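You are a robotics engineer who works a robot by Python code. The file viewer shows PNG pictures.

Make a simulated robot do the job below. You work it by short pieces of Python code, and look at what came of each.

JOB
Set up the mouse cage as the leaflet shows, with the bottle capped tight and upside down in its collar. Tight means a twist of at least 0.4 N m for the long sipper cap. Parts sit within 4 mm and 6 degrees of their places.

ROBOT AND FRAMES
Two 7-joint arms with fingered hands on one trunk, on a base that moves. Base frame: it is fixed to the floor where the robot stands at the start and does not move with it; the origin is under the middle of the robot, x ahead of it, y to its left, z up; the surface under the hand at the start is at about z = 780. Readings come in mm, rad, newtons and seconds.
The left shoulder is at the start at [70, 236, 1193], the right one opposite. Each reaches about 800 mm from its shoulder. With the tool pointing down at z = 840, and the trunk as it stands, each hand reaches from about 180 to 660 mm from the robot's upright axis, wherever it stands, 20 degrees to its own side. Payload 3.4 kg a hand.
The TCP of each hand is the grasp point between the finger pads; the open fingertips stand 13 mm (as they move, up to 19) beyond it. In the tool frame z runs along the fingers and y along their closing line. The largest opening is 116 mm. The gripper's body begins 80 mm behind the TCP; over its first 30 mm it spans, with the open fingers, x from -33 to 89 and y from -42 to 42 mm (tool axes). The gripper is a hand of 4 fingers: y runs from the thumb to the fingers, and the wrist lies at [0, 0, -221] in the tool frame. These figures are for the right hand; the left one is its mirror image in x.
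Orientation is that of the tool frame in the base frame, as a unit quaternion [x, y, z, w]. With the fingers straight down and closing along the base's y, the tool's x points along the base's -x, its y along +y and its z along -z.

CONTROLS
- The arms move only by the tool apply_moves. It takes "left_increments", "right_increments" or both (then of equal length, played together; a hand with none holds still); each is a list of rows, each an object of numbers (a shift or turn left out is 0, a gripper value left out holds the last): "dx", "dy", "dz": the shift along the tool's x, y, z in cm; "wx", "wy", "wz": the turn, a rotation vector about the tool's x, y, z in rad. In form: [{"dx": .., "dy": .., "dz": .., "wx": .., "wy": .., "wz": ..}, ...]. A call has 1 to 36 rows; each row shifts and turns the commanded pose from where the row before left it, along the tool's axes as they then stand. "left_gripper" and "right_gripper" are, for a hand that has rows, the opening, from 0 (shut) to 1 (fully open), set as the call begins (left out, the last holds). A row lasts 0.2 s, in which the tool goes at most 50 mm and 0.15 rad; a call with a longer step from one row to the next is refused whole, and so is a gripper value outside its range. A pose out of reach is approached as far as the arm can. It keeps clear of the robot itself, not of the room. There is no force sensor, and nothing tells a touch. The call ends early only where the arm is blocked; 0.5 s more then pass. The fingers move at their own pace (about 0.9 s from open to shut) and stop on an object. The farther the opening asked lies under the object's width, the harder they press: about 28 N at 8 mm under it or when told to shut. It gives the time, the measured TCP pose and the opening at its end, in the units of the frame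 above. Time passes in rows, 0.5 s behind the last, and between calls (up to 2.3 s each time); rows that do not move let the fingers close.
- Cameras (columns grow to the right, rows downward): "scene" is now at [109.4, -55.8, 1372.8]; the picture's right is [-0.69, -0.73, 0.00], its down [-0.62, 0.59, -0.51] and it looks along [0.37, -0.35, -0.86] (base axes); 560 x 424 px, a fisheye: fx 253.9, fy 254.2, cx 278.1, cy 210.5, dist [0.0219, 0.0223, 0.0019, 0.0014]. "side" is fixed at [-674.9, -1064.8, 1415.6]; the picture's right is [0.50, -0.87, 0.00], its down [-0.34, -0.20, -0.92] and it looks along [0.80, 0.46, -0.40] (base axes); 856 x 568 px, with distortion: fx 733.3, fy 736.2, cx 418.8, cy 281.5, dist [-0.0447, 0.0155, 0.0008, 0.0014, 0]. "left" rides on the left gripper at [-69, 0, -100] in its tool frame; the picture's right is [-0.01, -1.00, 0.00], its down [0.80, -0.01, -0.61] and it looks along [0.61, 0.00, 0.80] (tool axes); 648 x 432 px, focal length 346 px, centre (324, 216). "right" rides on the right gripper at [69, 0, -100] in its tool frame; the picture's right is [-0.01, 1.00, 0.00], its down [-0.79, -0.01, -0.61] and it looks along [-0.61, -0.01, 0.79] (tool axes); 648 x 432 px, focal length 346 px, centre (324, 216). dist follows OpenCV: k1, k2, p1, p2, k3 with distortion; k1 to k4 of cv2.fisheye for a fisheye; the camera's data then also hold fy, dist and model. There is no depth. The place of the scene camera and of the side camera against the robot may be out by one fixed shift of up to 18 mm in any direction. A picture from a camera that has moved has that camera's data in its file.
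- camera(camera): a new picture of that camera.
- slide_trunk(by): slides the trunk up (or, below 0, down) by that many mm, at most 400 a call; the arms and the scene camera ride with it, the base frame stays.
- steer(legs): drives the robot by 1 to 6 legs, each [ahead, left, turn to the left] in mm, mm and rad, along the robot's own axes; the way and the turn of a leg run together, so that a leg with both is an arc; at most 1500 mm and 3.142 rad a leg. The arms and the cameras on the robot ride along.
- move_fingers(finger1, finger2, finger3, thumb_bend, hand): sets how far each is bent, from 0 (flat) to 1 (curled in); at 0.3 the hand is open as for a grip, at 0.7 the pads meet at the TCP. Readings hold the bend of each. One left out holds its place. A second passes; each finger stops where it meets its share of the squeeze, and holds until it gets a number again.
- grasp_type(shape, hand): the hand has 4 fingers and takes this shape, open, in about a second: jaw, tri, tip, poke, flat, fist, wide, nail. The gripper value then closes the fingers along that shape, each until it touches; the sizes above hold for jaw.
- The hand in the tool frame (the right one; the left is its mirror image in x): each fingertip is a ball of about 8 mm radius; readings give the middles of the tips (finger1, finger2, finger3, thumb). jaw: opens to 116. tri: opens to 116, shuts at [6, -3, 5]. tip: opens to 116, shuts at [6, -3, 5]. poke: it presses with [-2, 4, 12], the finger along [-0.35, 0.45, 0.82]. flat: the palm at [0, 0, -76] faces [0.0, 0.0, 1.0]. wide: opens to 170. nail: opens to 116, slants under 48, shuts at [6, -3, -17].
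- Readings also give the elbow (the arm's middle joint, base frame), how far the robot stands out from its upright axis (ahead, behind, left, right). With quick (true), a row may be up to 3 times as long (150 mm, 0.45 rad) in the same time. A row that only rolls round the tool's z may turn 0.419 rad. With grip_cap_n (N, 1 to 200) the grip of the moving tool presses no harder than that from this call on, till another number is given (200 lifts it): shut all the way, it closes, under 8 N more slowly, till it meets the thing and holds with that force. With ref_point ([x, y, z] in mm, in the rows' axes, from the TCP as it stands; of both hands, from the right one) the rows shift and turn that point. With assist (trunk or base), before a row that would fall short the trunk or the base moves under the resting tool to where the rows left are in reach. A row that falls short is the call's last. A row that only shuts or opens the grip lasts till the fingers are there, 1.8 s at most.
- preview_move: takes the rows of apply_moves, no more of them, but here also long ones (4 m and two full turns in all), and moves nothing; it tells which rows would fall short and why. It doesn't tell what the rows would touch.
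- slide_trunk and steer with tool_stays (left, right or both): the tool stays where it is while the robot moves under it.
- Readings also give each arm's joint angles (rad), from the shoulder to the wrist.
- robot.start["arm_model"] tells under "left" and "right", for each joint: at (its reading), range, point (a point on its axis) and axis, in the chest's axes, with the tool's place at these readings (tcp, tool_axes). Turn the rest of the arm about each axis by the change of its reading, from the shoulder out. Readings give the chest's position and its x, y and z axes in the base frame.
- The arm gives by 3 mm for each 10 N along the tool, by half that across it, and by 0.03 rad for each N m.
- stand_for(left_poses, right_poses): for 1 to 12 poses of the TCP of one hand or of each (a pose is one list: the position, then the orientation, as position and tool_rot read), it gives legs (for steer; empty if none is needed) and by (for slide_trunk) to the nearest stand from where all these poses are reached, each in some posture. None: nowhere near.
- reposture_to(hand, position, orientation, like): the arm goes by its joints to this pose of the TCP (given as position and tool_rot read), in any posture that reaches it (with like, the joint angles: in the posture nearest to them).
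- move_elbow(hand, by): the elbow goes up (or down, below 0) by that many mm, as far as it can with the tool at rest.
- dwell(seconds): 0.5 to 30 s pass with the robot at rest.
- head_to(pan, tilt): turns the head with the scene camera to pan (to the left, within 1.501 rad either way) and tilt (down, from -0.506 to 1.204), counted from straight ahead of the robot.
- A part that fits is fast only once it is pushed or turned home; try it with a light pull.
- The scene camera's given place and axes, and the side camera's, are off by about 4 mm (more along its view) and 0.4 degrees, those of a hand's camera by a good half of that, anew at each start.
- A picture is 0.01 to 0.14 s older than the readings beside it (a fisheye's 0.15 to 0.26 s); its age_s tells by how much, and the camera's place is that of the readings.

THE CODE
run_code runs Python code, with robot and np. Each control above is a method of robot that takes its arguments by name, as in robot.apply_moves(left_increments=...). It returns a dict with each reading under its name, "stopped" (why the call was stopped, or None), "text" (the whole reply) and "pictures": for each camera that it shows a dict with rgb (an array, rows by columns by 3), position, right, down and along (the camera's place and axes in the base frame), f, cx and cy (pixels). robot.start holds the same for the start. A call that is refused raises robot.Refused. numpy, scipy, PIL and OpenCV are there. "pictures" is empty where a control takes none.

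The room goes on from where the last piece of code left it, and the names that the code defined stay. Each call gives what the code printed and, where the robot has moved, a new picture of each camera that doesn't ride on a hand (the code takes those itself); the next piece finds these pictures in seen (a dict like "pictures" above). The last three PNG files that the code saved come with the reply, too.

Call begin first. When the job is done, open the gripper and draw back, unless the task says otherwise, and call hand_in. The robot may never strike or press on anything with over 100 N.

Request:
begin()

```text
The code runs in /workdir/runs/start0.
time: 0.0
left_position: [409.8, -26.3, 1156.6]
left_tool_rot: [0.0, 1.0, 0.0, -0.001]
left_finger_gap: 116.0
left_shape: jaw
left_bend: [0.3, 0.3, 0.3, 0.3]
left_fingertips: [[-18.7, 65.8, 5.0], [18.7, 66.7, 4.3], [19.8, -66.2, 5.0], [-19.1, -66.2, 5.3]]
left_joint angles: [1.859, 0.162, -1.318, 1.478, -1.302, 1.885, -0.175]
left_elbow: [333.9, 254.9, 1277.0]
right_position: [328.3, -484.2, 1146.9]
right_tool_rot: [0.0, 1.0, 0.0, -0.001]
right_finger_gap: 115.8
right_shape: jaw
right_bend: [0.3, 0.3, 0.3, 0.3]
right_fingertips: [[19.1, 66.1, 5.3], [-18.2, 66.1, 5.0], [-18.7, -66.2, 4.9], [18.6, -65.4, 5.2]]
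right_joint angles: [0.965, 1.754, -0.482, 1.834, 1.819, -2.009, -1.377]
right_elbow: [51.3, -506.4, 1236.8]
trunk travel left (down, up): [-700.0, 240.0]
robot x, y, heading: [-2.8, 1.2, -0.002]
stands out: [506.0, 263.0, 316.0, 569.0]
chest position: [2.5, -2.6, 1194.1]
chest axes: [[1.0, 0.0, -0.0021], [0.0, 1.0, 0.0018], [0.0021, -0.0018, 1.0]]
head pan, tilt: [-0.756, 1.028]
at 0 s; pictures: scene, side
```

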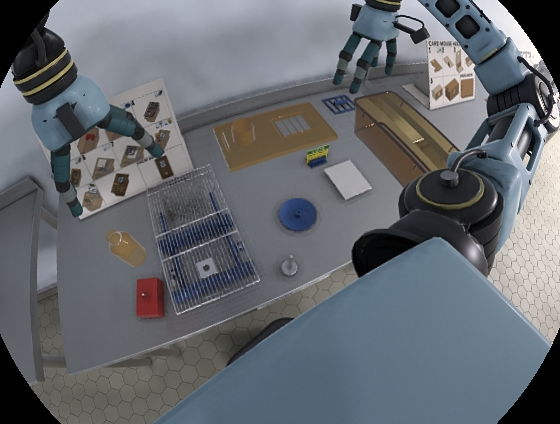

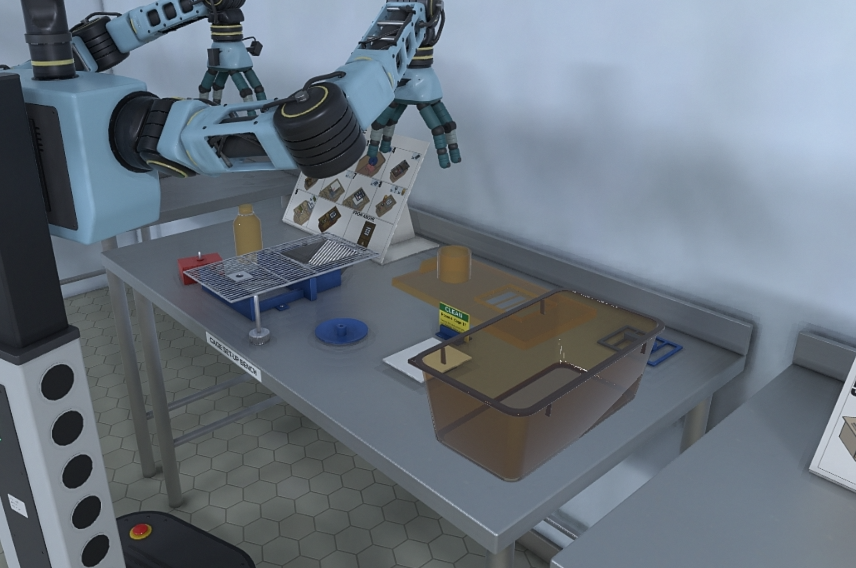

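```python
import time, json
from PIL import Image
print(robot.start.keys())
for k,v in robot.start['pictures'].items():
    print(k, {a:(b if a!='rgb' else b.shape) for a,b in v.items()})
print(robot.start['arm_model'])
for c in ['left','right']:
    r=robot.camera(camera=c)
    p=r['pictures'][c]
    print({a:(b if a!='rgb' else b.shape) for a,b in p.items()})
    Image.fromarray(p['rgb']).resize((1296,864),Image.LANCZOS).save(f'{c}.png')
print(r.keys()); print(r['text'])
```

```text
dict_keys(['stopped', 'text', 'time', 'left_position', 'left_tool_rot', 'left_finger_gap', 'left_shape', 'left_bend', 'left_fingertips', 'left_joint angles', 'left_elbow', 'right_position', 'right_tool_rot', 'right_finger_gap', 'right_shape', 'right_bend', 'right_fingertips', 'right_joint angles', 'right_elbow', 'trunk travel left (down, up)', 'robot x, y, heading', 'stands out', 'chest position', 'chest axes', 'head pan, tilt', 'pictures', 'arm_model'])
scene {'position': array([ 109.4,  -55.8, 1372.8]), 'right': array([-6.862e-01, -7.274e-01,  2.000e-04]), 'down': array([-0.6243,  0.5888, -0.5134]), 'along': array([ 0.3734, -0.3524, -0.8581]), 'f': 253.9, 'cx': 278.1, 'cy': 210.5, 'fy': 254.2, 'dist': array([0.0219, 0.0223, 0.0019, 0.0014]), 'model': 'fisheye', 'age_s': 0.166, 'rgb': (424, 560, 3)}
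right {'position': array([ 259.5, -482.9, 1246.6]), 'right': array([ 7.6e-03,  1.0e+00, -2.0e-04]), 'down': array([ 0.7961, -0.0059,  0.6052]), 'along': array([ 0.6052, -0.0047, -0.796 ]), 'f': 346.1, 'cx': 324.0, 'cy': 216.0, 'age_s': 0.032, 'rgb': (432, 648, 3)}
left {'position': array([ 480.4,  -26.8, 1258. ]), 'right': array([ 0.0082, -1.    , -0.0023]), 'down': array([-0.7946, -0.0079,  0.607 ]), 'along': array([-0.607 , -0.0032, -0.7946]), 'f': 346.1, 'cx': 324.0, 'cy': 216.0, 'age_s': 0.038, 'rgb': (432, 648, 3)}
side {'position': array([ -674.9, -1064.8,  1415.6]), 'right': array([ 0.4973, -0.8676,  0.    ]), 'down': array([-0.3444, -0.1974, -0.9178]), 'along': array([ 0.7963,  0.4564, -0.397 ]), 'f': 733.3, 'cx': 418.8, 'cy': 281.5, 'fy': 736.2, 'dist': array([-0.0447,  0.0155,  0.0008,  0.0014,  0.    ]), 'model': 'radial', 'age_s': 0.034, 'rgb': (568, 856, 3)}
{'left': {'at': [1.85895, 0.16214, -1.31703, 1.47847, -1.30236, 1.88461, -0.17506], 'range': [[-1.15192, 2.96706], [-0.40143, 2.56563], [-2.56563, 2.56563], [0.03491, 2.51327], [-2.86234, 2.86234], [-2.00713, 2.00713], [-3.00197, 3.00197]], 'point': [[67.5, 171.3, -0.1], [67.5, 238.2, -0.2], [145.1, 251.5, 23.0], [328.3, 255.1, 85.2], [371.1, 171.4, 122.8], [405.1, -21.7, 187.1], [405.3, -21.9, 132.1]], 'axis': [[0.0, -1.0, 0.0018], [-0.2862, 0.0017, 0.9582], [-0.9456, -0.1619, -0.2821], [0.3158, -0.2495, -0.9154], [-0.1647, 0.9358, -0.3118], [0.9847, 0.1742, 0.0026], [-0.0032, 0.0027, 1.0]], 'slides': [False, False, False, False, False, False, False], 'tcp': [405.8, -22.3, -34.3], 'tool_axes': [[-1.0, 0.0, -0.0032], [0.0, 1.0, -0.0027], [0.0032, -0.0027, -1.0]]}, 'right': {'at': [0.96447, 1.75493, -0.48223, 1.83469, 1.81793, -2.00887, -1.37776], 'range': [[-1.15192, 2.96706], [-0.40143, 2.56563], [-2.56563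, 2.56563], [0.03491, 2.51327], [-2.86234, 2.86234], [-2.00713, 2.00713], [-3.00197, 3.00197]], 'point': [[67.5, -167.1, 0.5], [67.5, -234.0, 0.6], [55.1, -314.6, 9.3], [51.5, -505.2, 43.1], [140.1, -516.0, 90.9], [323.2, -479.9, 178.9], [323.4, -480.0, 123.9]], 'axis': [[0.0, -1.0, 0.0018], [-0.5682, -0.0015, -0.8229], [-0.1507, -0.9829, 0.1058], [-0.4532, 0.1638, 0.8762], [0.8875, 0.1752, 0.4263], [0.192, -0.9814, 0.0036], [0.003, -0.0031, -1.0]], 'slides': [False, False, False, False, False, False, False], 'tcp': [323.9, -480.6, -42.5], 'tool_axes': [[-1.0, -0.0001, -0.003], [-0.0001, 1.0, -0.0031], [0.003, -0.0031, -1.0]]}}
{'position': array([ 480.4,  -26.8, 1258. ]), 'right': array([ 0.0082, -1.    , -0.0023]), 'down': array([-0.7946, -0.0079,  0.607 ]), 'along': array([-0.607 , -0.0032, -0.7946]), 'f': 346.1, 'cx': 324.0, 'cy': 216.0, 'age_s': 0.038, 'rgb': (432, 648, 3)}
{'position': array([ 259.5, -482.9, 1246.6]), 'right': array([ 7.6e-03,  1.0e+00, -2.0e-04]), 'down': array([ 0.7961, -0.0059,  0.6052]), 'along': array([ 0.6052, -0.0047, -0.796 ]), 'f': 346.1, 'cx': 324.0, 'cy': 216.0, 'age_s': 0.032, 'rgb': (432, 648, 3)}
dict_keys(['stopped', 'text', 'taken', 'pictures'])
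taken
at 0 s; pictures: left.png, right.png
```

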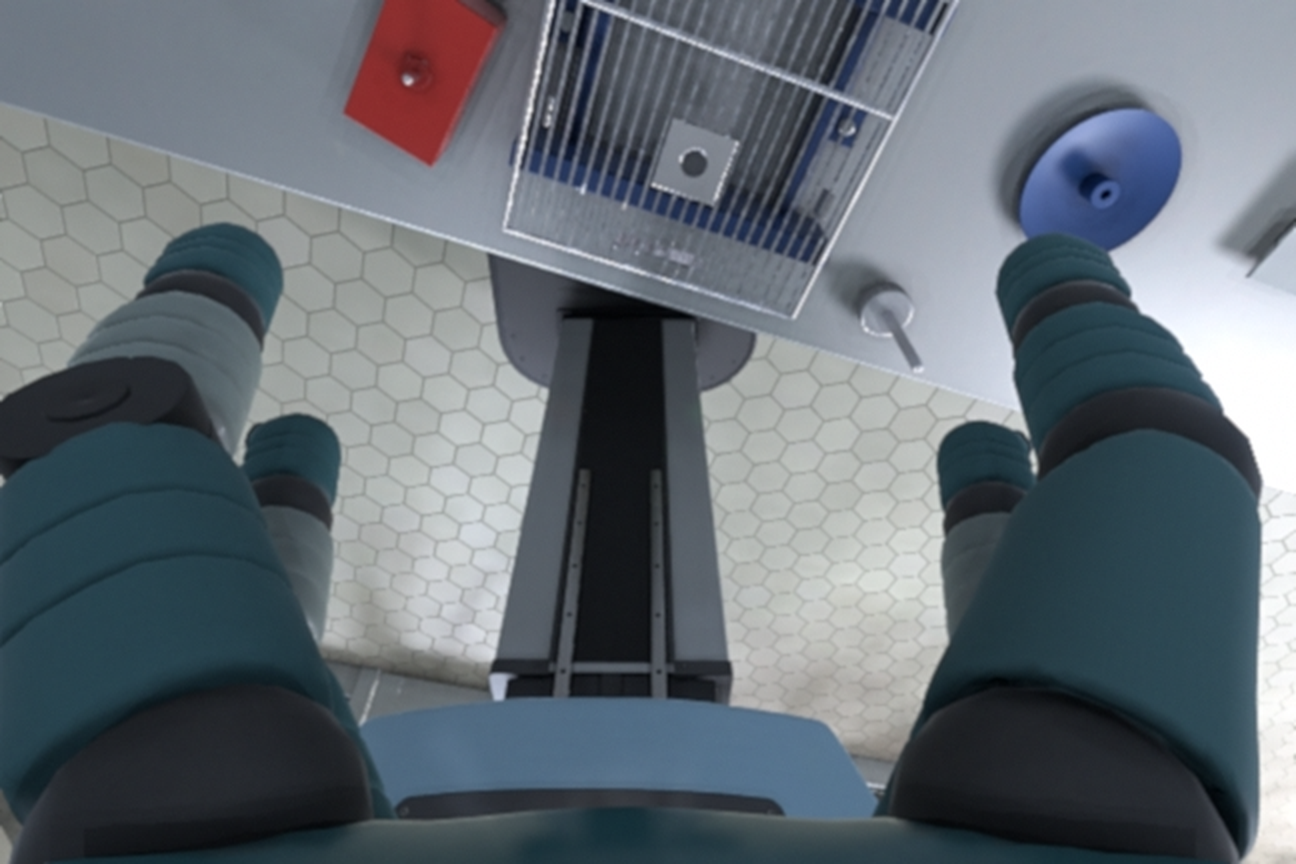

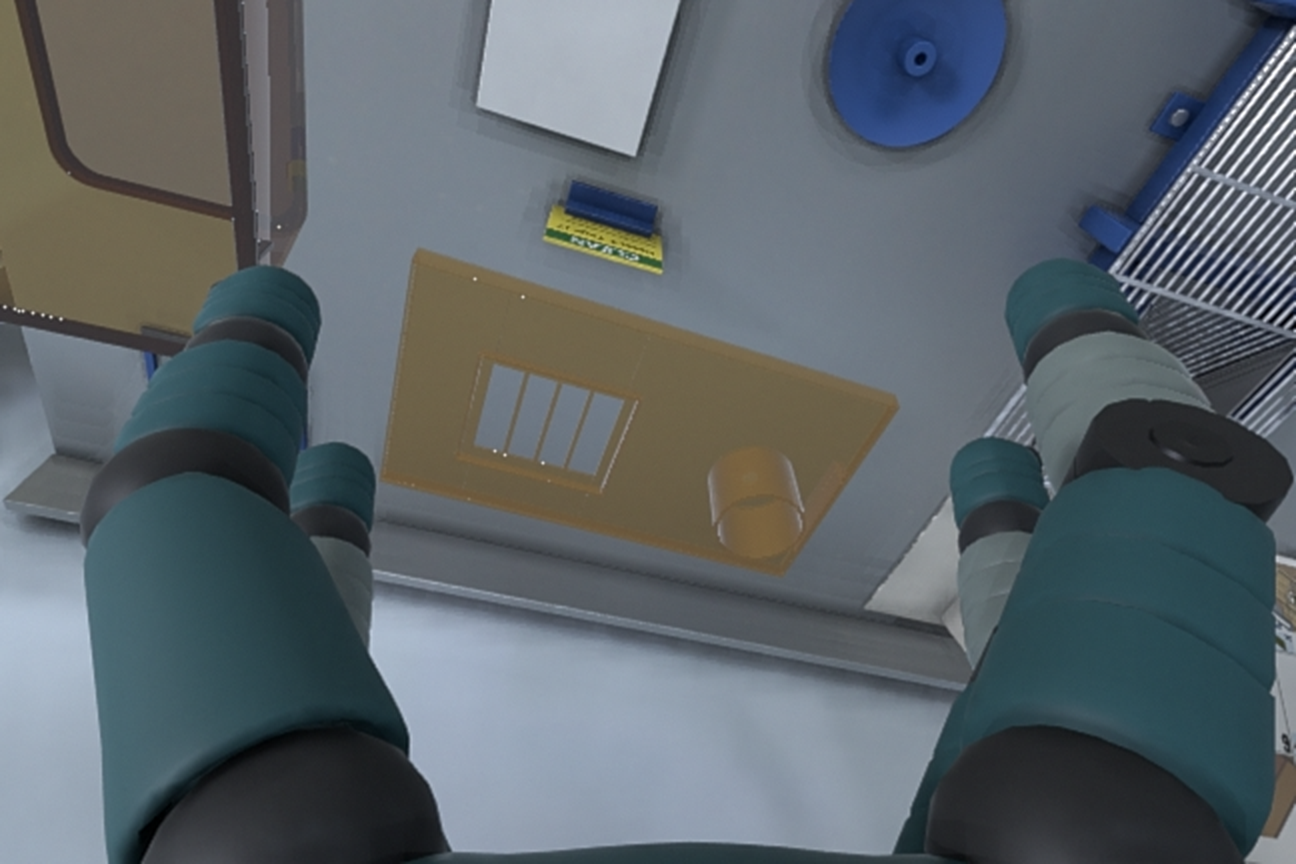

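```python
import cv2, numpy as np
from scipy.spatial.transform import Rotation as Rot
from PIL import Image, ImageDraw
np.set_printoptions(precision=3, suppress=True, linewidth=150)
S=dict(robot.start)
def upd(r):
    for k,v in r.items():
        if k not in('pictures',): S[k]=v
    if r.get('stopped'): print('STOPPED:', r['stopped'])
    return r
def ray(p,u,v):
    m=p.get('model')
    if m=='fisheye':
        K=np.array([[p['f'],0,p['cx']],[0,p['fy'],p['cy']],[0,0,1.]])
        xd=(u-p['cx'])/p['f']; yd=(v-p['cy'])/p['fy']; td=np.hypot(xd,yd); t=td; k=p['dist']
        for _ in range(30):
            t=td/(1+k[0]*t**2+k[1]*t**4+k[2]*t**6+k[3]*t**8)
        s=np.sin(t)/max(td,1e-9); d=np.array([xd*s,yd*s,np.cos(t)])
    elif m=='radial':
        K=np.array([[p['f'],0,p['cx']],[0,p['fy'],p['cy']],[0,0,1.]])
        x,y=cv2.undistortPoints(np.array([[[u,v]]],float),K,np.array(p['dist']))[0,0]; d=np.array([x,y,1])
    else:
        d=np.array([(u-p['cx'])/p['f'],(v-p['cy'])/p['f'],1])
    d=d[0]*np.array(p['right'])+d[1]*np.array(p['down'])+d[2]*np.array(p['along'])
    return d/np.linalg.norm(d)
def onz(p,u,v,z):
    d=ray(p,u,v); o=np.array(p['position'],float); return o+d*(z-o[2])/d[2]
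def proj(p,X):
    X=np.atleast_2d(np.array(X,float))-np.array(p['position'])
    c=np.stack([X@np.array(p['right']),X@np.array(p['down']),X@np.array(p['along'])],1)
    m=p.get('model')
    if m=='fisheye':
        r=np.hypot(c[:,0],c[:,1]); t=np.arctan2(r,c[:,2]); k=p['dist']
        td=t*(1+k[0]*t**2+k[1]*t**4+k[2]*t**6+k[3]*t**8); s=td/np.maximum(r,1e-9)
        o=np.stack([p['cx']+p['f']*c[:,0]*s,p['cy']+p['fy']*c[:,1]*s],1)
    elif m=='radial':
        K=np.array([[p['f'],0,p['cx']],[0,p['fy'],p['cy']],[0,0,1.]])
        o=cv2.projectPoints(c,np.zeros(3),np.zeros(3),K,np.array(p['dist']))[0][:,0]
    else:
        o=np.stack([p['cx']+p['f']*c[:,0]/c[:,2],p['cy']+p['f']*c[:,1]/c[:,2]],1)
    return o if len(o)>1 else o[0]
def tri(obs):
    A=np.zeros((3,3));b=np.zeros(3)
    for p,u,v in obs:
        d=ray(p,u,v);M=np.eye(3)-np.outer(d,d);A+=M;b+=M@np.array(p['position'])
    X=np.linalg.solve(A,b)
    return X,[np.round(proj(p,X)-[u,v],1) for p,u,v in obs]
P={}
def snap(c,name=None,scale=2,save=True):
    p=robot.camera(camera=c)['pictures'][c]
    if name: P[name]=p
    if save:
        h,w=p['rgb'].shape[:2]
        Image.fromarray(p['rgb']).resize((w*scale,h*scale),Image.LANCZOS).save(f'{name or c}.png')
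    return p
def crop(p,x0,y0,x1,y1,scale=6,fn='crop.png',pts=None,lines=None,grid=10,gain=None):
    a=p['rgb'][y0:y1,x0:x1]
    if gain:
        a=a.astype(float); lo,hi=np.percentile(a,0.5),np.percentile(a,99.5); a=np.clip((a-lo)/(hi-lo)*255,0,255).astype(np.uint8)
    im=Image.fromarray(a).resize((a.shape[1]*scale,a.shape[0]*scale),Image.BICUBIC)
    d=ImageDraw.Draw(im)
    T=lambda q:((q[0]-x0+.5)*scale,(q[1]-y0+.5)*scale)
    if grid:
        for x in range((x0//grid+1)*grid,x1,grid):
            X=T((x,0))[0]; d.line([(X,0),(X,6)],fill=(255,255,0)); 
            if scale*grid>=30 or x%(2*grid)==0: d.text((X-8,7),str(x),fill=(255,255,0))
        for y in range((y0//grid+1)*grid,y1,grid):
            Y=T((0,y))[1]; d.line([(0,Y),(6,Y)],fill=(255,255,0)); d.text((8,Y-5),str(y),fill=(255,255,0))
    if pts is not None:
        for q in np.atleast_2d(pts):
            X,Y=T(q); d.line([(X-5,Y),(X+5,Y)],fill=(255,0,0)); d.line([(X,Y-5),(X,Y+5)],fill=(255,0,0))
    if lines is not None:
        for L in lines: d.line([T(q) for q in L],fill=(0,255,0))
    im.save(fn); return im
P['s0']=robot.start['pictures']['scene'];P['d0']=robot.start['pictures']['side'];P['l0']=robot.start['pictures']['left'];P['r0']=robot.start['pictures']['right']
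for n,(u,v) in dict(leafBL=(80,218),leafBR=(193,170),bottle=(137,258),hut=(150,300),cap=(289,268),wheel=(297,214),paper=(347,180),card=(317,163),top=(275,135),frame=(339,104),tabFL=(68,372),tabF=(350,262)).items():
    print(n,onz(P['s0'],u,v,780))
print(tri([(P['s0'],163,79),(P['d0'],428,141)]))
crop(P['s0'],30,60,290,330,4,'a.png',grid=20)
crop(P['d0'],160,120,460,360,4,'b.png',grid=20)
crop(P['d0'],370,230,700,490,4,'c.png',grid=20)
```

```text
leafBL [791.305 191.894 780.   ]
leafBR [ 659.896 -205.938  780.   ]
bottle [520.44   81.044 780.   ]
hut [397.474 110.273 780.   ]
cap [ 230.771 -206.848  780.   ]
wheel [ 324.286 -328.862  780.   ]
paper [ 302.569 -524.23   780.   ]
card [ 409.665 -506.399  780.   ]
top [ 593.467 -497.951  780.   ]
frame [ 561.801 -819.079  780.   ]
tabFL [386.458 427.338 780.   ]
tabF [ 133.973 -327.306  780.   ]
(array([ 785.288, -251.678, 1042.144]), [array([-0.1, -0.4]), array([-0.2,  0.5])])
at 0 s; pictures: a.png, b.png, c.png
```

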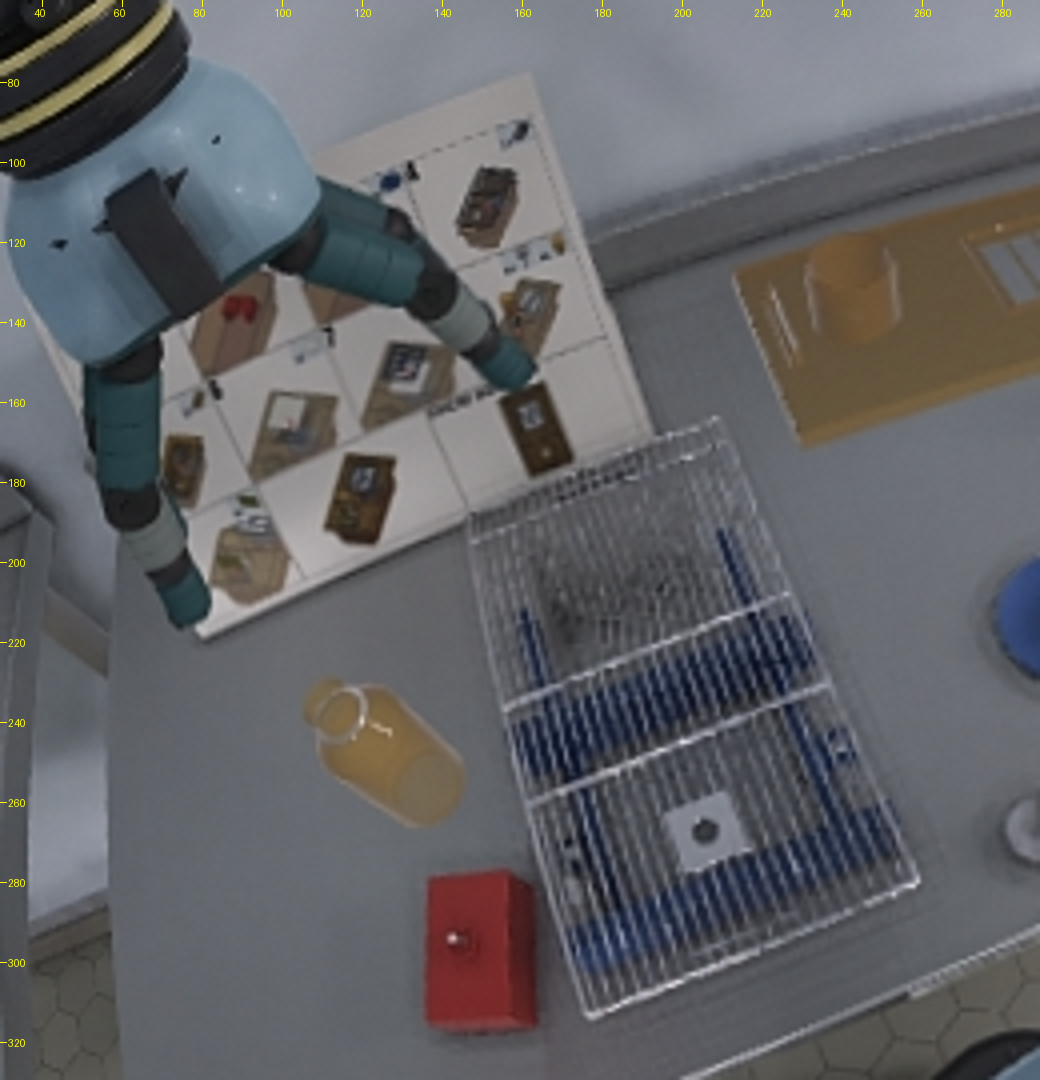

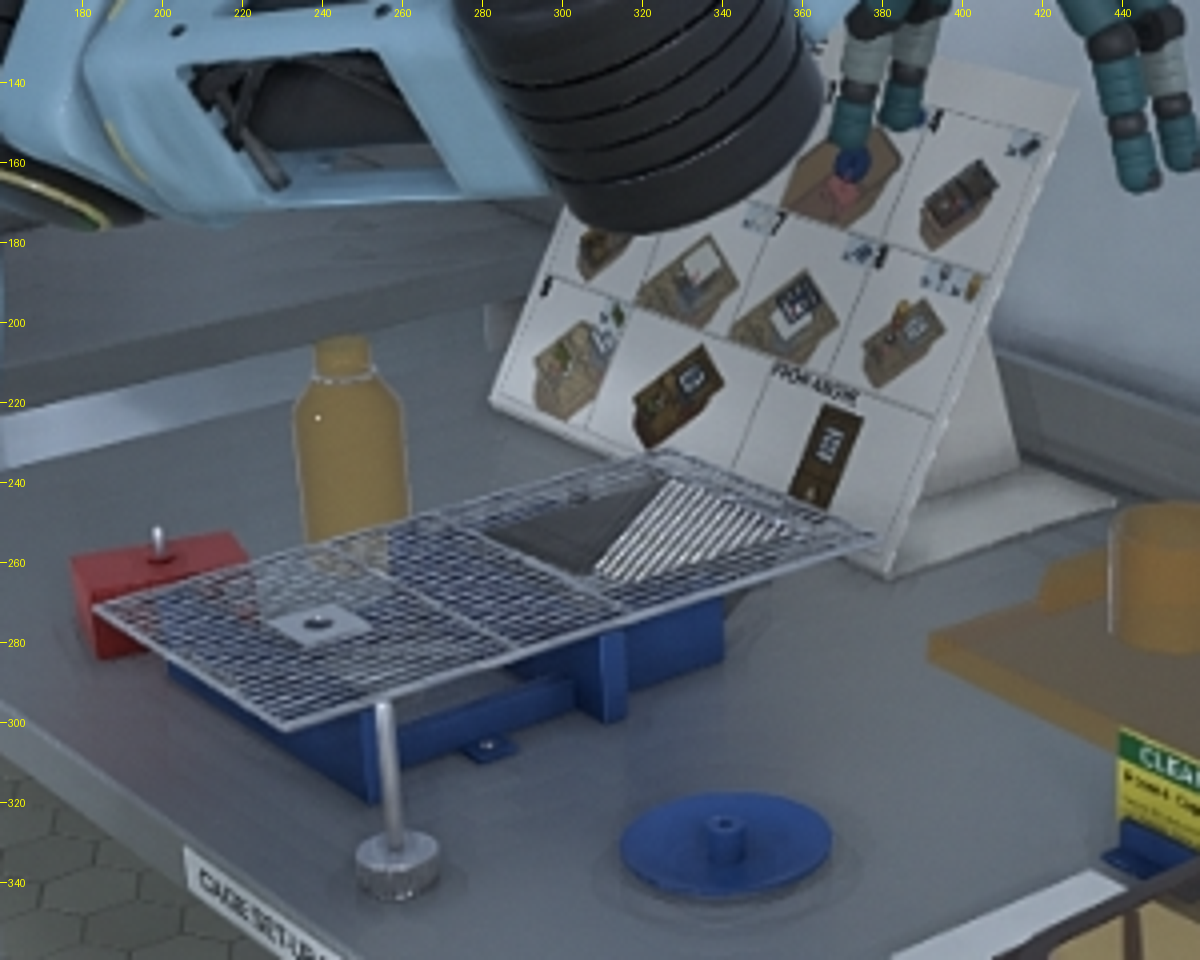

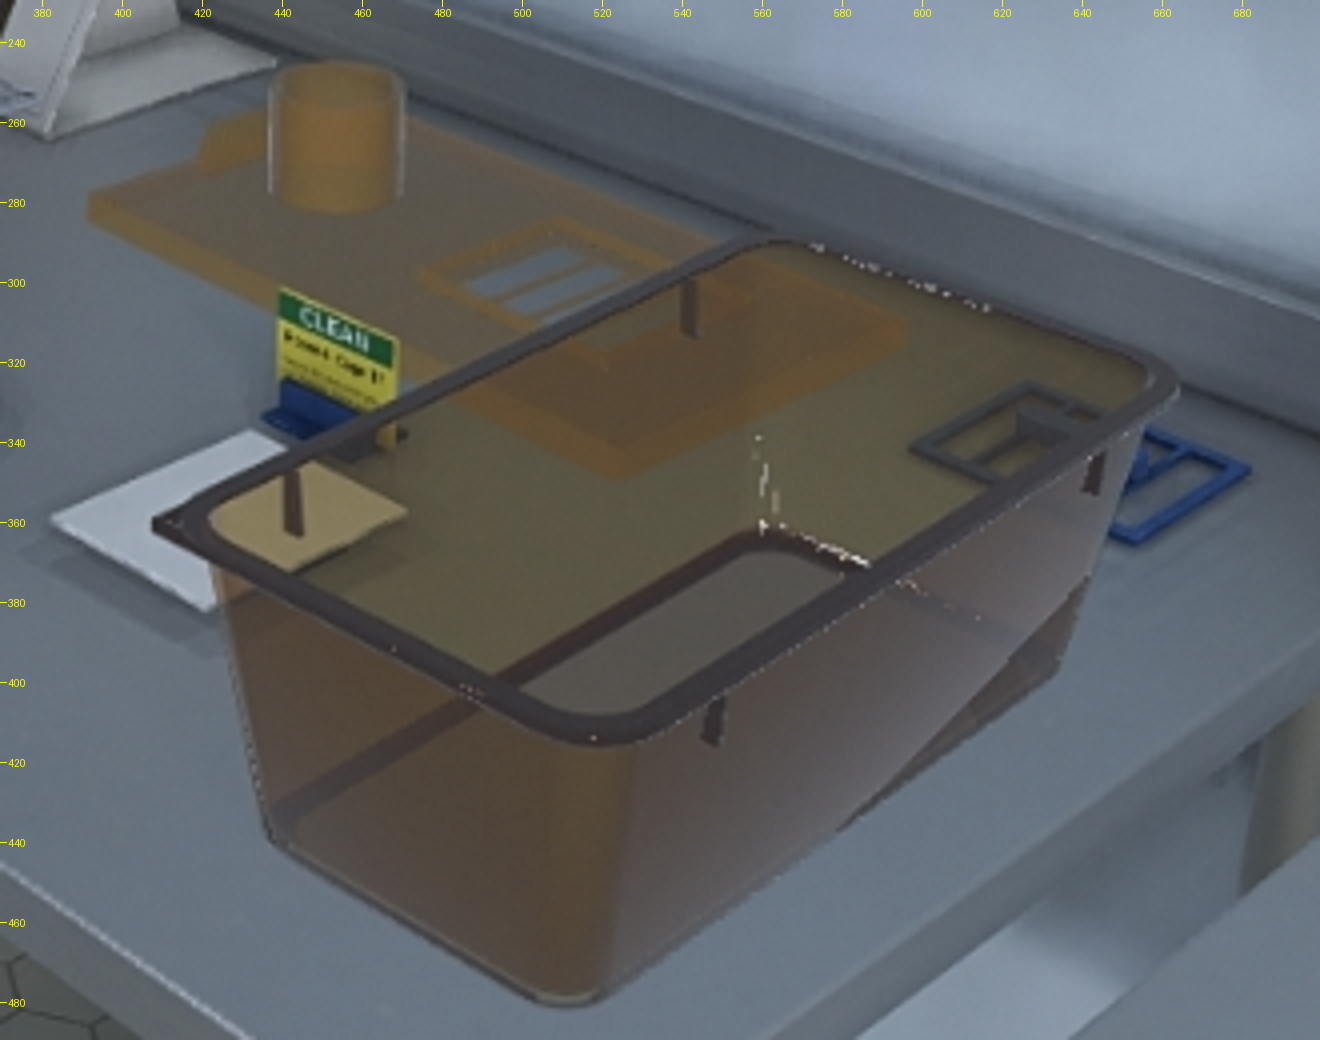

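```python
def unit(v): v=np.array(v,float); return v/np.linalg.norm(v)
def pose(h): return np.array(S[h+'_position'],float), Rot.from_quat(S[h+'_tool_rot']).as_matrix()
def quat(R): return [float(x) for x in Rot.from_matrix(R).as_quat()]
def rv(v): return Rot.from_rotvec(np.array(v,float)).as_matrix()
def Rz(deg): return rv([0,0,np.radians(deg)])
def mkrows(p0,R0,wps,step=40,astep=0.12):
    rows=[];p=p0.copy();R=R0.copy()
    for w in wps:
        p1,R1=w[0],w[1]; st=w[2] if len(w)>2 else step
        p1=np.array(p1,float); R1=R if R1 is None else R1
        rvec=Rot.from_matrix(R.T@R1).as_rotvec()
        n=int(max(1,np.ceil(np.linalg.norm(p1-p)/st),np.ceil(np.linalg.norm(rvec)/astep)))
        dp=(p1-p)/n; dR=rv(rvec/n)
        for i in range(n):
            d=R.T@dp/10; w_=rvec/n
            rows.append(dict(dx=float(d[0]),dy=float(d[1]),dz=float(d[2]),wx=float(w_[0]),wy=float(w_[1]),wz=float(w_[2])))
            R=R@dR; p=p+dp
    return rows
def rep(h):
    p,R=pose(h)
    print(h,'p',p.round(1),'x',R[:,0].round(3),'z',R[:,2].round(3),'gap',S[h+'_finger_gap'],'q',np.round(S[h+'_joint angles'],2),'elb',np.round(S[h+'_elbow']))
def play(h,rows,grip=None,**kw):
    r=None
    for i in range(0,len(rows),36):
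        a={h+'_increments':rows[i:i+36]}
        if grip is not None: a[h+'_gripper']=float(grip)
        r=upd(robot.apply_moves(**a,**kw))
        if r.get('stopped'): break
    return r
def prev(h,wps):
    p0,R0=pose(h); rows=mkrows(p0,R0,wps,step=48,astep=.145)
    if len(rows)>36: rows=mkrows(p0,R0,wps,step=150,astep=.4)
    r=robot.preview_move(**{h+'_increments':rows}); print(r['text']); return r
def go(h,wps,grip=None,step=40,astep=.12,quiet=False,**kw):
    if not isinstance(wps,list): wps=[wps]
    p0,R0=pose(h); r=play(h,mkrows(p0,R0,wps,step,astep),grip,**kw)
    p,R=pose(h); pt=np.array(wps[-1][0]); Rt=[w[1] for w in wps if w[1] is not None]; Rt=Rt[-1] if Rt else R0
    if not quiet: print('err',(p-pt).round(1),np.degrees(Rot.from_matrix(R@Rt.T).as_rotvec()).round(2),end=' '); rep(h)
    return r
# camera mount in tool frame
CAM={}
for h,k in(('left','l0'),('right','r0')):
    p,R=pose(h); c=P[k]
    M=np.stack([c['right'],c['down'],c['along']],1)
    CAM[h]=(R.T@(c['position']-p),R.T@M); print(h,CAM[h])
def campose(h,cpos,look,up=(0,0,1),right=None):
    a=unit(np.array(look,float)-cpos); r=unit(np.cross(a,up)) if right is None else unit(np.array(right)-a*(a@right)); d=np.cross(a,r)
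    R=np.stack([r,d,a],1)@CAM[h][1].T; R=Rot.from_matrix(R).as_matrix()
    return np.array(cpos)-R@CAM[h][0],R
LC=np.array([790,-30,910.]); LN=unit([-.85,.28,.45])
for up in((0,0,1),(0,0,-1)):
    p,R=campose('left',LC+340*LN,LC+[0,0,-50*up[2]],up); print(p,R); prev('left',[(p,R)])
```

```text
left (array([ -70.397,   -0.5  , -101.541]), array([[-0.008,  0.796,  0.605],
       [-1.   , -0.008, -0.003],
       [ 0.002, -0.605,  0.796]]))
right (array([ 68.999,   1.3  , -99.562]), array([[-0.008, -0.795, -0.607],
       [ 1.   , -0.006, -0.005],
       [ 0.   , -0.607,  0.795]]))
[602.146  32.775 998.755] [[ 0.061  0.315  0.947]
 [-0.012  0.949 -0.314]
 [-0.998  0.008  0.062]]
left hand would fall short: row 10, 11, 12 (row 10: joint 3, 5 at its end (1 is at the shoulder); short by 19.0 mm and 0.122 rad; another posture of the arm reaches the last pose; with assist the robot looks for a place from which the rows are in reach)
left fingertips at the last pose, as now bent (base frame): [[627.0, 95.0, 1020.0], [629.0, 94.0, 982.0], [587.0, -31.0, 981.0], [585.0, -30.0, 1019.0]]
[ 610.621   28.196 1018.023] [[ 0.784 -0.318  0.533]
 [-0.267 -0.948 -0.173]
 [ 0.56  -0.006 -0.829]]
every row is in reach
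left fingertips at the last pose, as now bent (base frame): [[577.0, -29.0, 1004.0], [607.0, -39.0, 1025.0], [649.0, 86.0, 1026.0], [619.0, 96.0, 1005.0]]
at 0 s; pictures: scene, side
```

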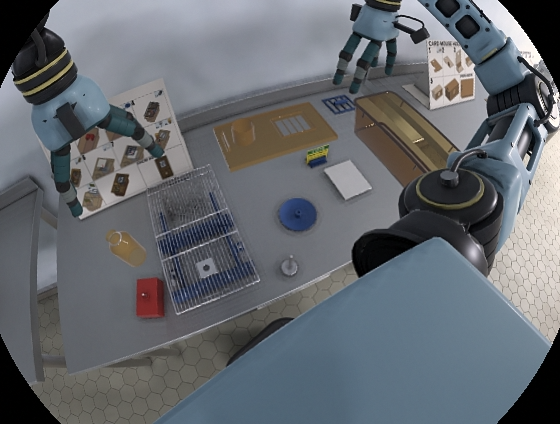

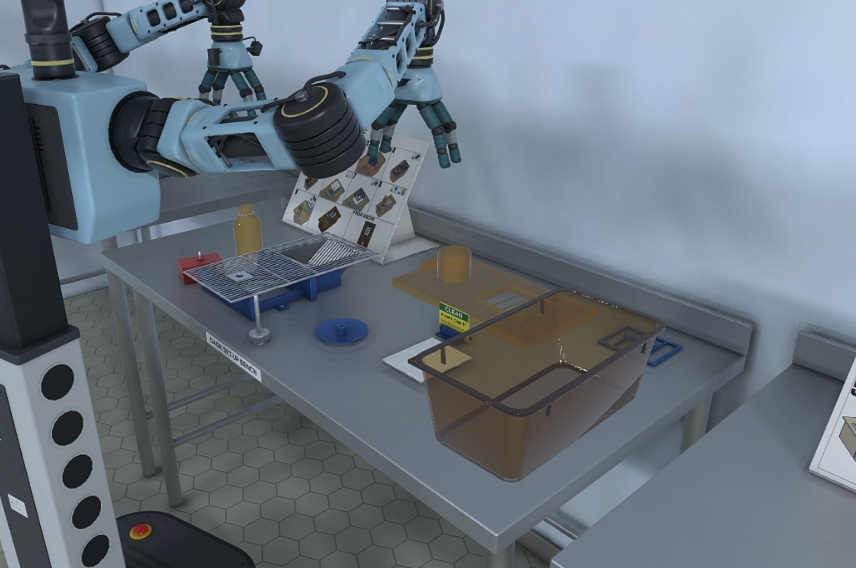

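```python
p,R=campose('left',LC+340*LN+[0,0,20],LC+[0,0,30],(0,0,-1))
go('left',[(p+[-100,0,100],R),(p,R)])
upd(robot.grasp_type(shape='wide',hand='left'))
c=snap('left','leaf0',save=False)
Image.fromarray(c['rgb'][::-1,::-1]).resize((1620,1080),Image.LANCZOS).save('leaf0.png')
```

```text
err [-0.8  0.5  0.4] [ 0.23 -0.2  -0.22] left p [ 604.3   30.5 1025.7] x [ 0.837 -0.29   0.465] z [ 0.443 -0.141 -0.885] gap 116.0 q [ 1.78  0.38 -1.76  1.46 -1.72  1.13  2.39] elb [ 329.  312. 1242.]
at 8 s; pictures: scene, side, leaf0.png
```

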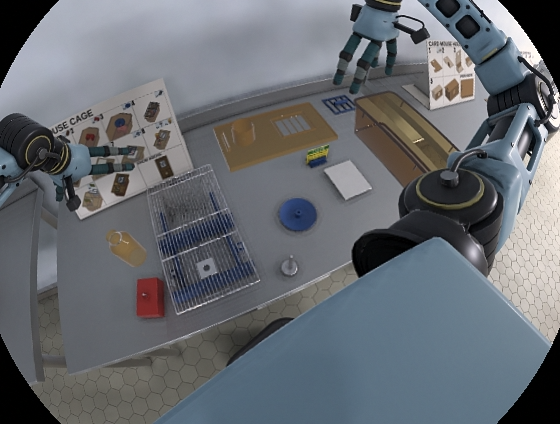

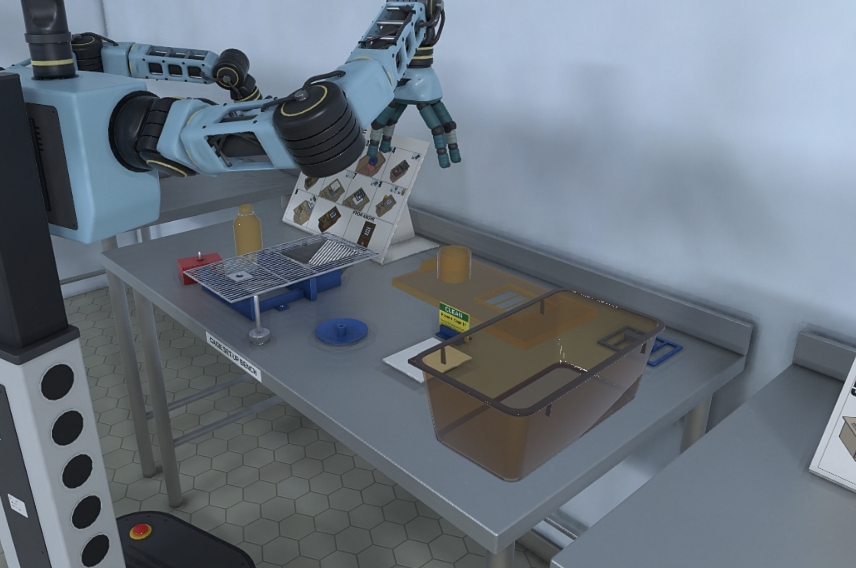

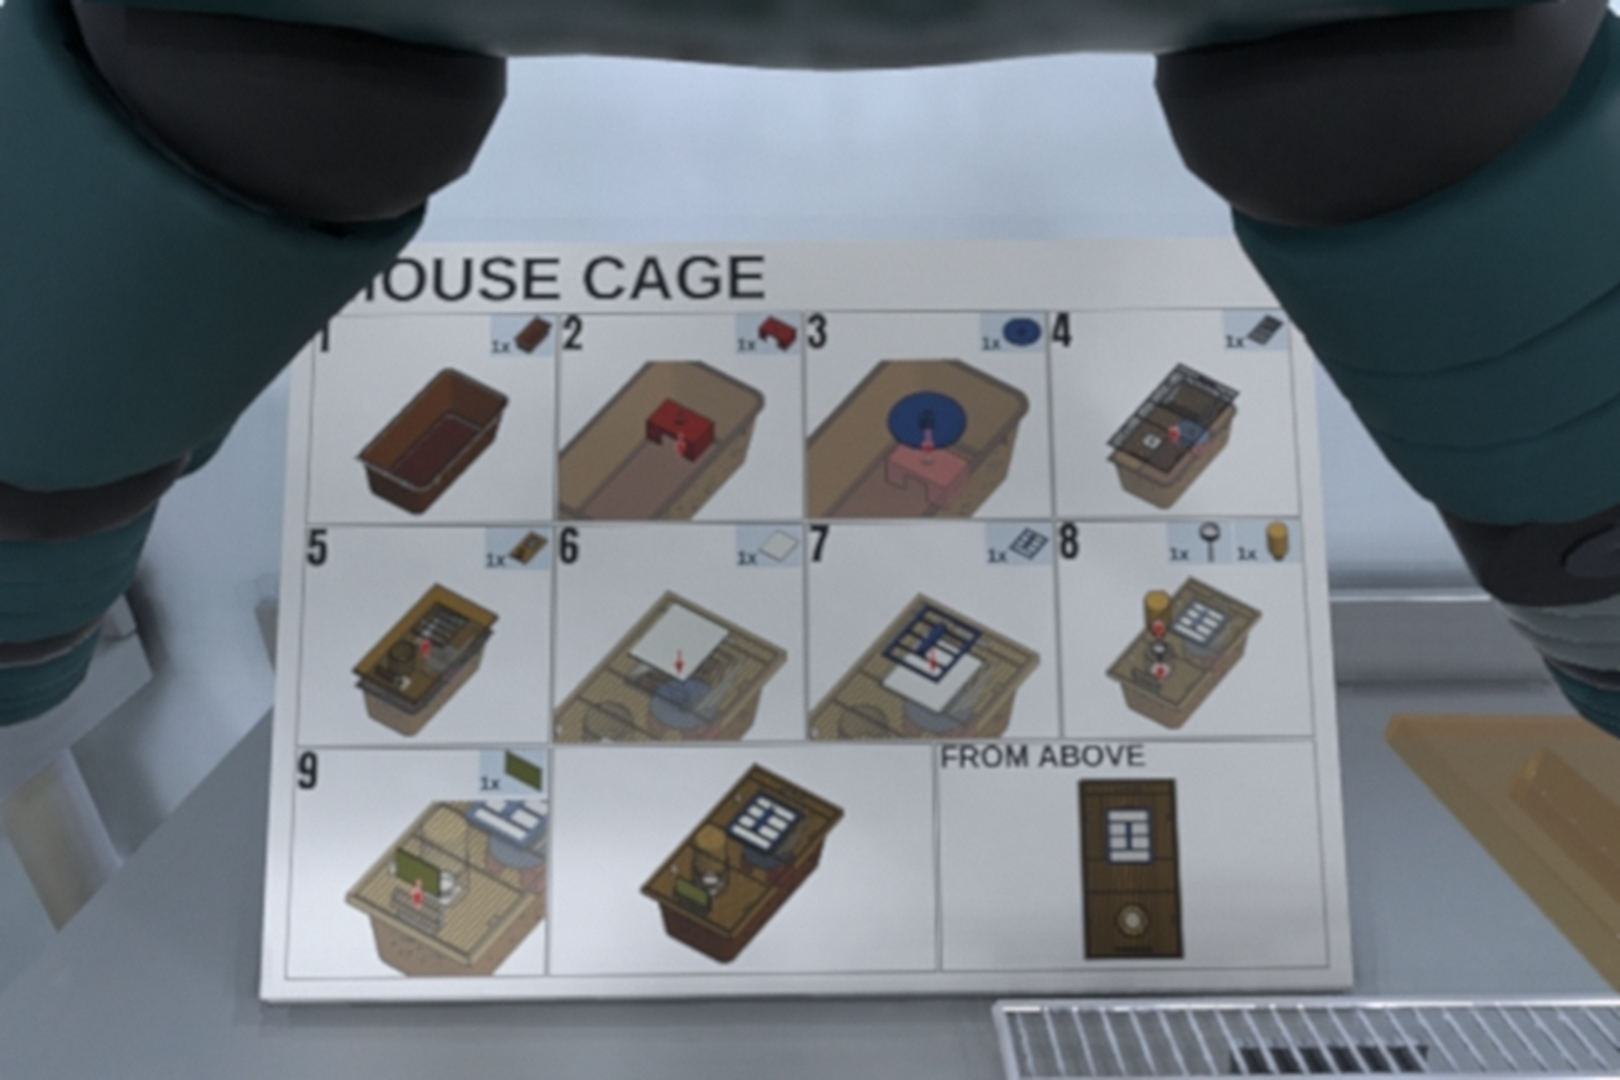

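```python
def un(x,y,s=2.5): return (647-((x+.5)/s-.5),431-((y+.5)/s-.5))
c=P['leaf0']
BL=tri([(c,*un(262,997)),(P['d0'],281.5,219.5),(P['s0'],79.5,218)]);print(BL)
BR=tri([(c,*un(1353,985)),(P['d0'],380.5,262.5)]);print(BR)
k9=tri([(c,*un(1063,332)),(P['d0'],393,149),(P['s0'],132,102)]);print(k9)
```

```text
(array([780.962, 192.735, 785.514]), [array([ 1.3, -2.5]), array([ 2. , -1.4]), array([0.1, 1.4])])
(array([ 653.276, -203.723,  782.706]), [array([-0., -4.]), array([ 1. , -1.1])])
(array([ 806.177, -146.437, 1009.97 ]), [array([-0.9,  0.7]), array([ 0.8, -0.7]), array([-0.2,  1.2])])
at 8 s; pictures: none, as the robot has not moved
```

```python
ex=unit(BR[0]-BL[0]); v=k9[0]-BL[0]; ey=unit(v-ex*(v@ex)); LN=np.cross(ex,ey); print(ex,ey,LN)
L0=BL[0]
def onplane(p,u,v,o,n):
    d=ray(p,u,v); q=np.array(p['position']); return q+d*((o-q)@n)/(d@n)
def leafshot(x,y,name,dist=185):
    X=onplane(P['leaf0'],*un(x,y),L0,LN)
    cp=X+dist*unit(LN+[0,0,0.1])
    p,R=campose('left',cp,X+ey*10,(0,0,-1))
    tips=np.array([[sx*19,sy*95,-6] for sx in(-1,1) for sy in(-1,1)])@R.T+p
    print('clear',((tips-L0)@LN).round(),tips[:,2].round())
    go('left',(p,R))
    c=snap('left',name,save=False)
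    return c
def rect(c,x0,y0,x1,y1,s=8):
    xs=np.arange(x0,x1,1/s); ys=np.arange(y1,y0,-1/s)
    G=L0+xs[None,:,None]*ex+ys[:,None,None]*ey
    uv=proj(c,G.reshape(-1,3)).reshape(len(ys),len(xs),2).astype(np.float32)
    return cv2.remap(c['rgb'],uv[...,0],uv[...,1],cv2.INTER_CUBIC)
c=leafshot(680,430,'lf2',170); Image.fromarray(c['rgb'][::-1,::-1][80:350,100:550]).resize((1800,1080),Image.LANCZOS).save('a.png')
c=leafshot(1050,430,'lf4',170); Image.fromarray(c['rgb'][::-1,::-1][80:350,100:550]).resize((1800,1080),Image.LANCZOS).save('b.png')
```

```text
[-0.307 -0.952 -0.007] [ 0.466 -0.156  0.871] [-0.83   0.264  0.492]
clear [62. 63. 39. 39.] [1002. 1001. 1016. 1015.]
err [-88.7   4.6   9.9] [-0.82 -2.58 -0.14] left p [ 710.4   23.2 1013.2] x [ 0.863 -0.286  0.417] z [ 0.397 -0.125 -0.909] gap 168.5 q [ 1.62 -0.17 -1.66  0.28 -1.53  1.17  1.72] elb [ 336.  161. 1205.]
clear [62. 63. 39. 39.] [1001. 1000. 1015. 1014.]
err [-43.7 146.   11.9] [-0.67 -2.38 -0.13] left p [ 709.7   23.4 1013.8] x [ 0.865 -0.287  0.413] z [ 0.394 -0.123 -0.911] gap 168.5 q [ 1.62 -0.17 -1.66  0.28 -1.53  1.17  1.72] elb [ 336.  161. 1205.]
at 10 s; pictures: scene, side, a.png, b.png
```

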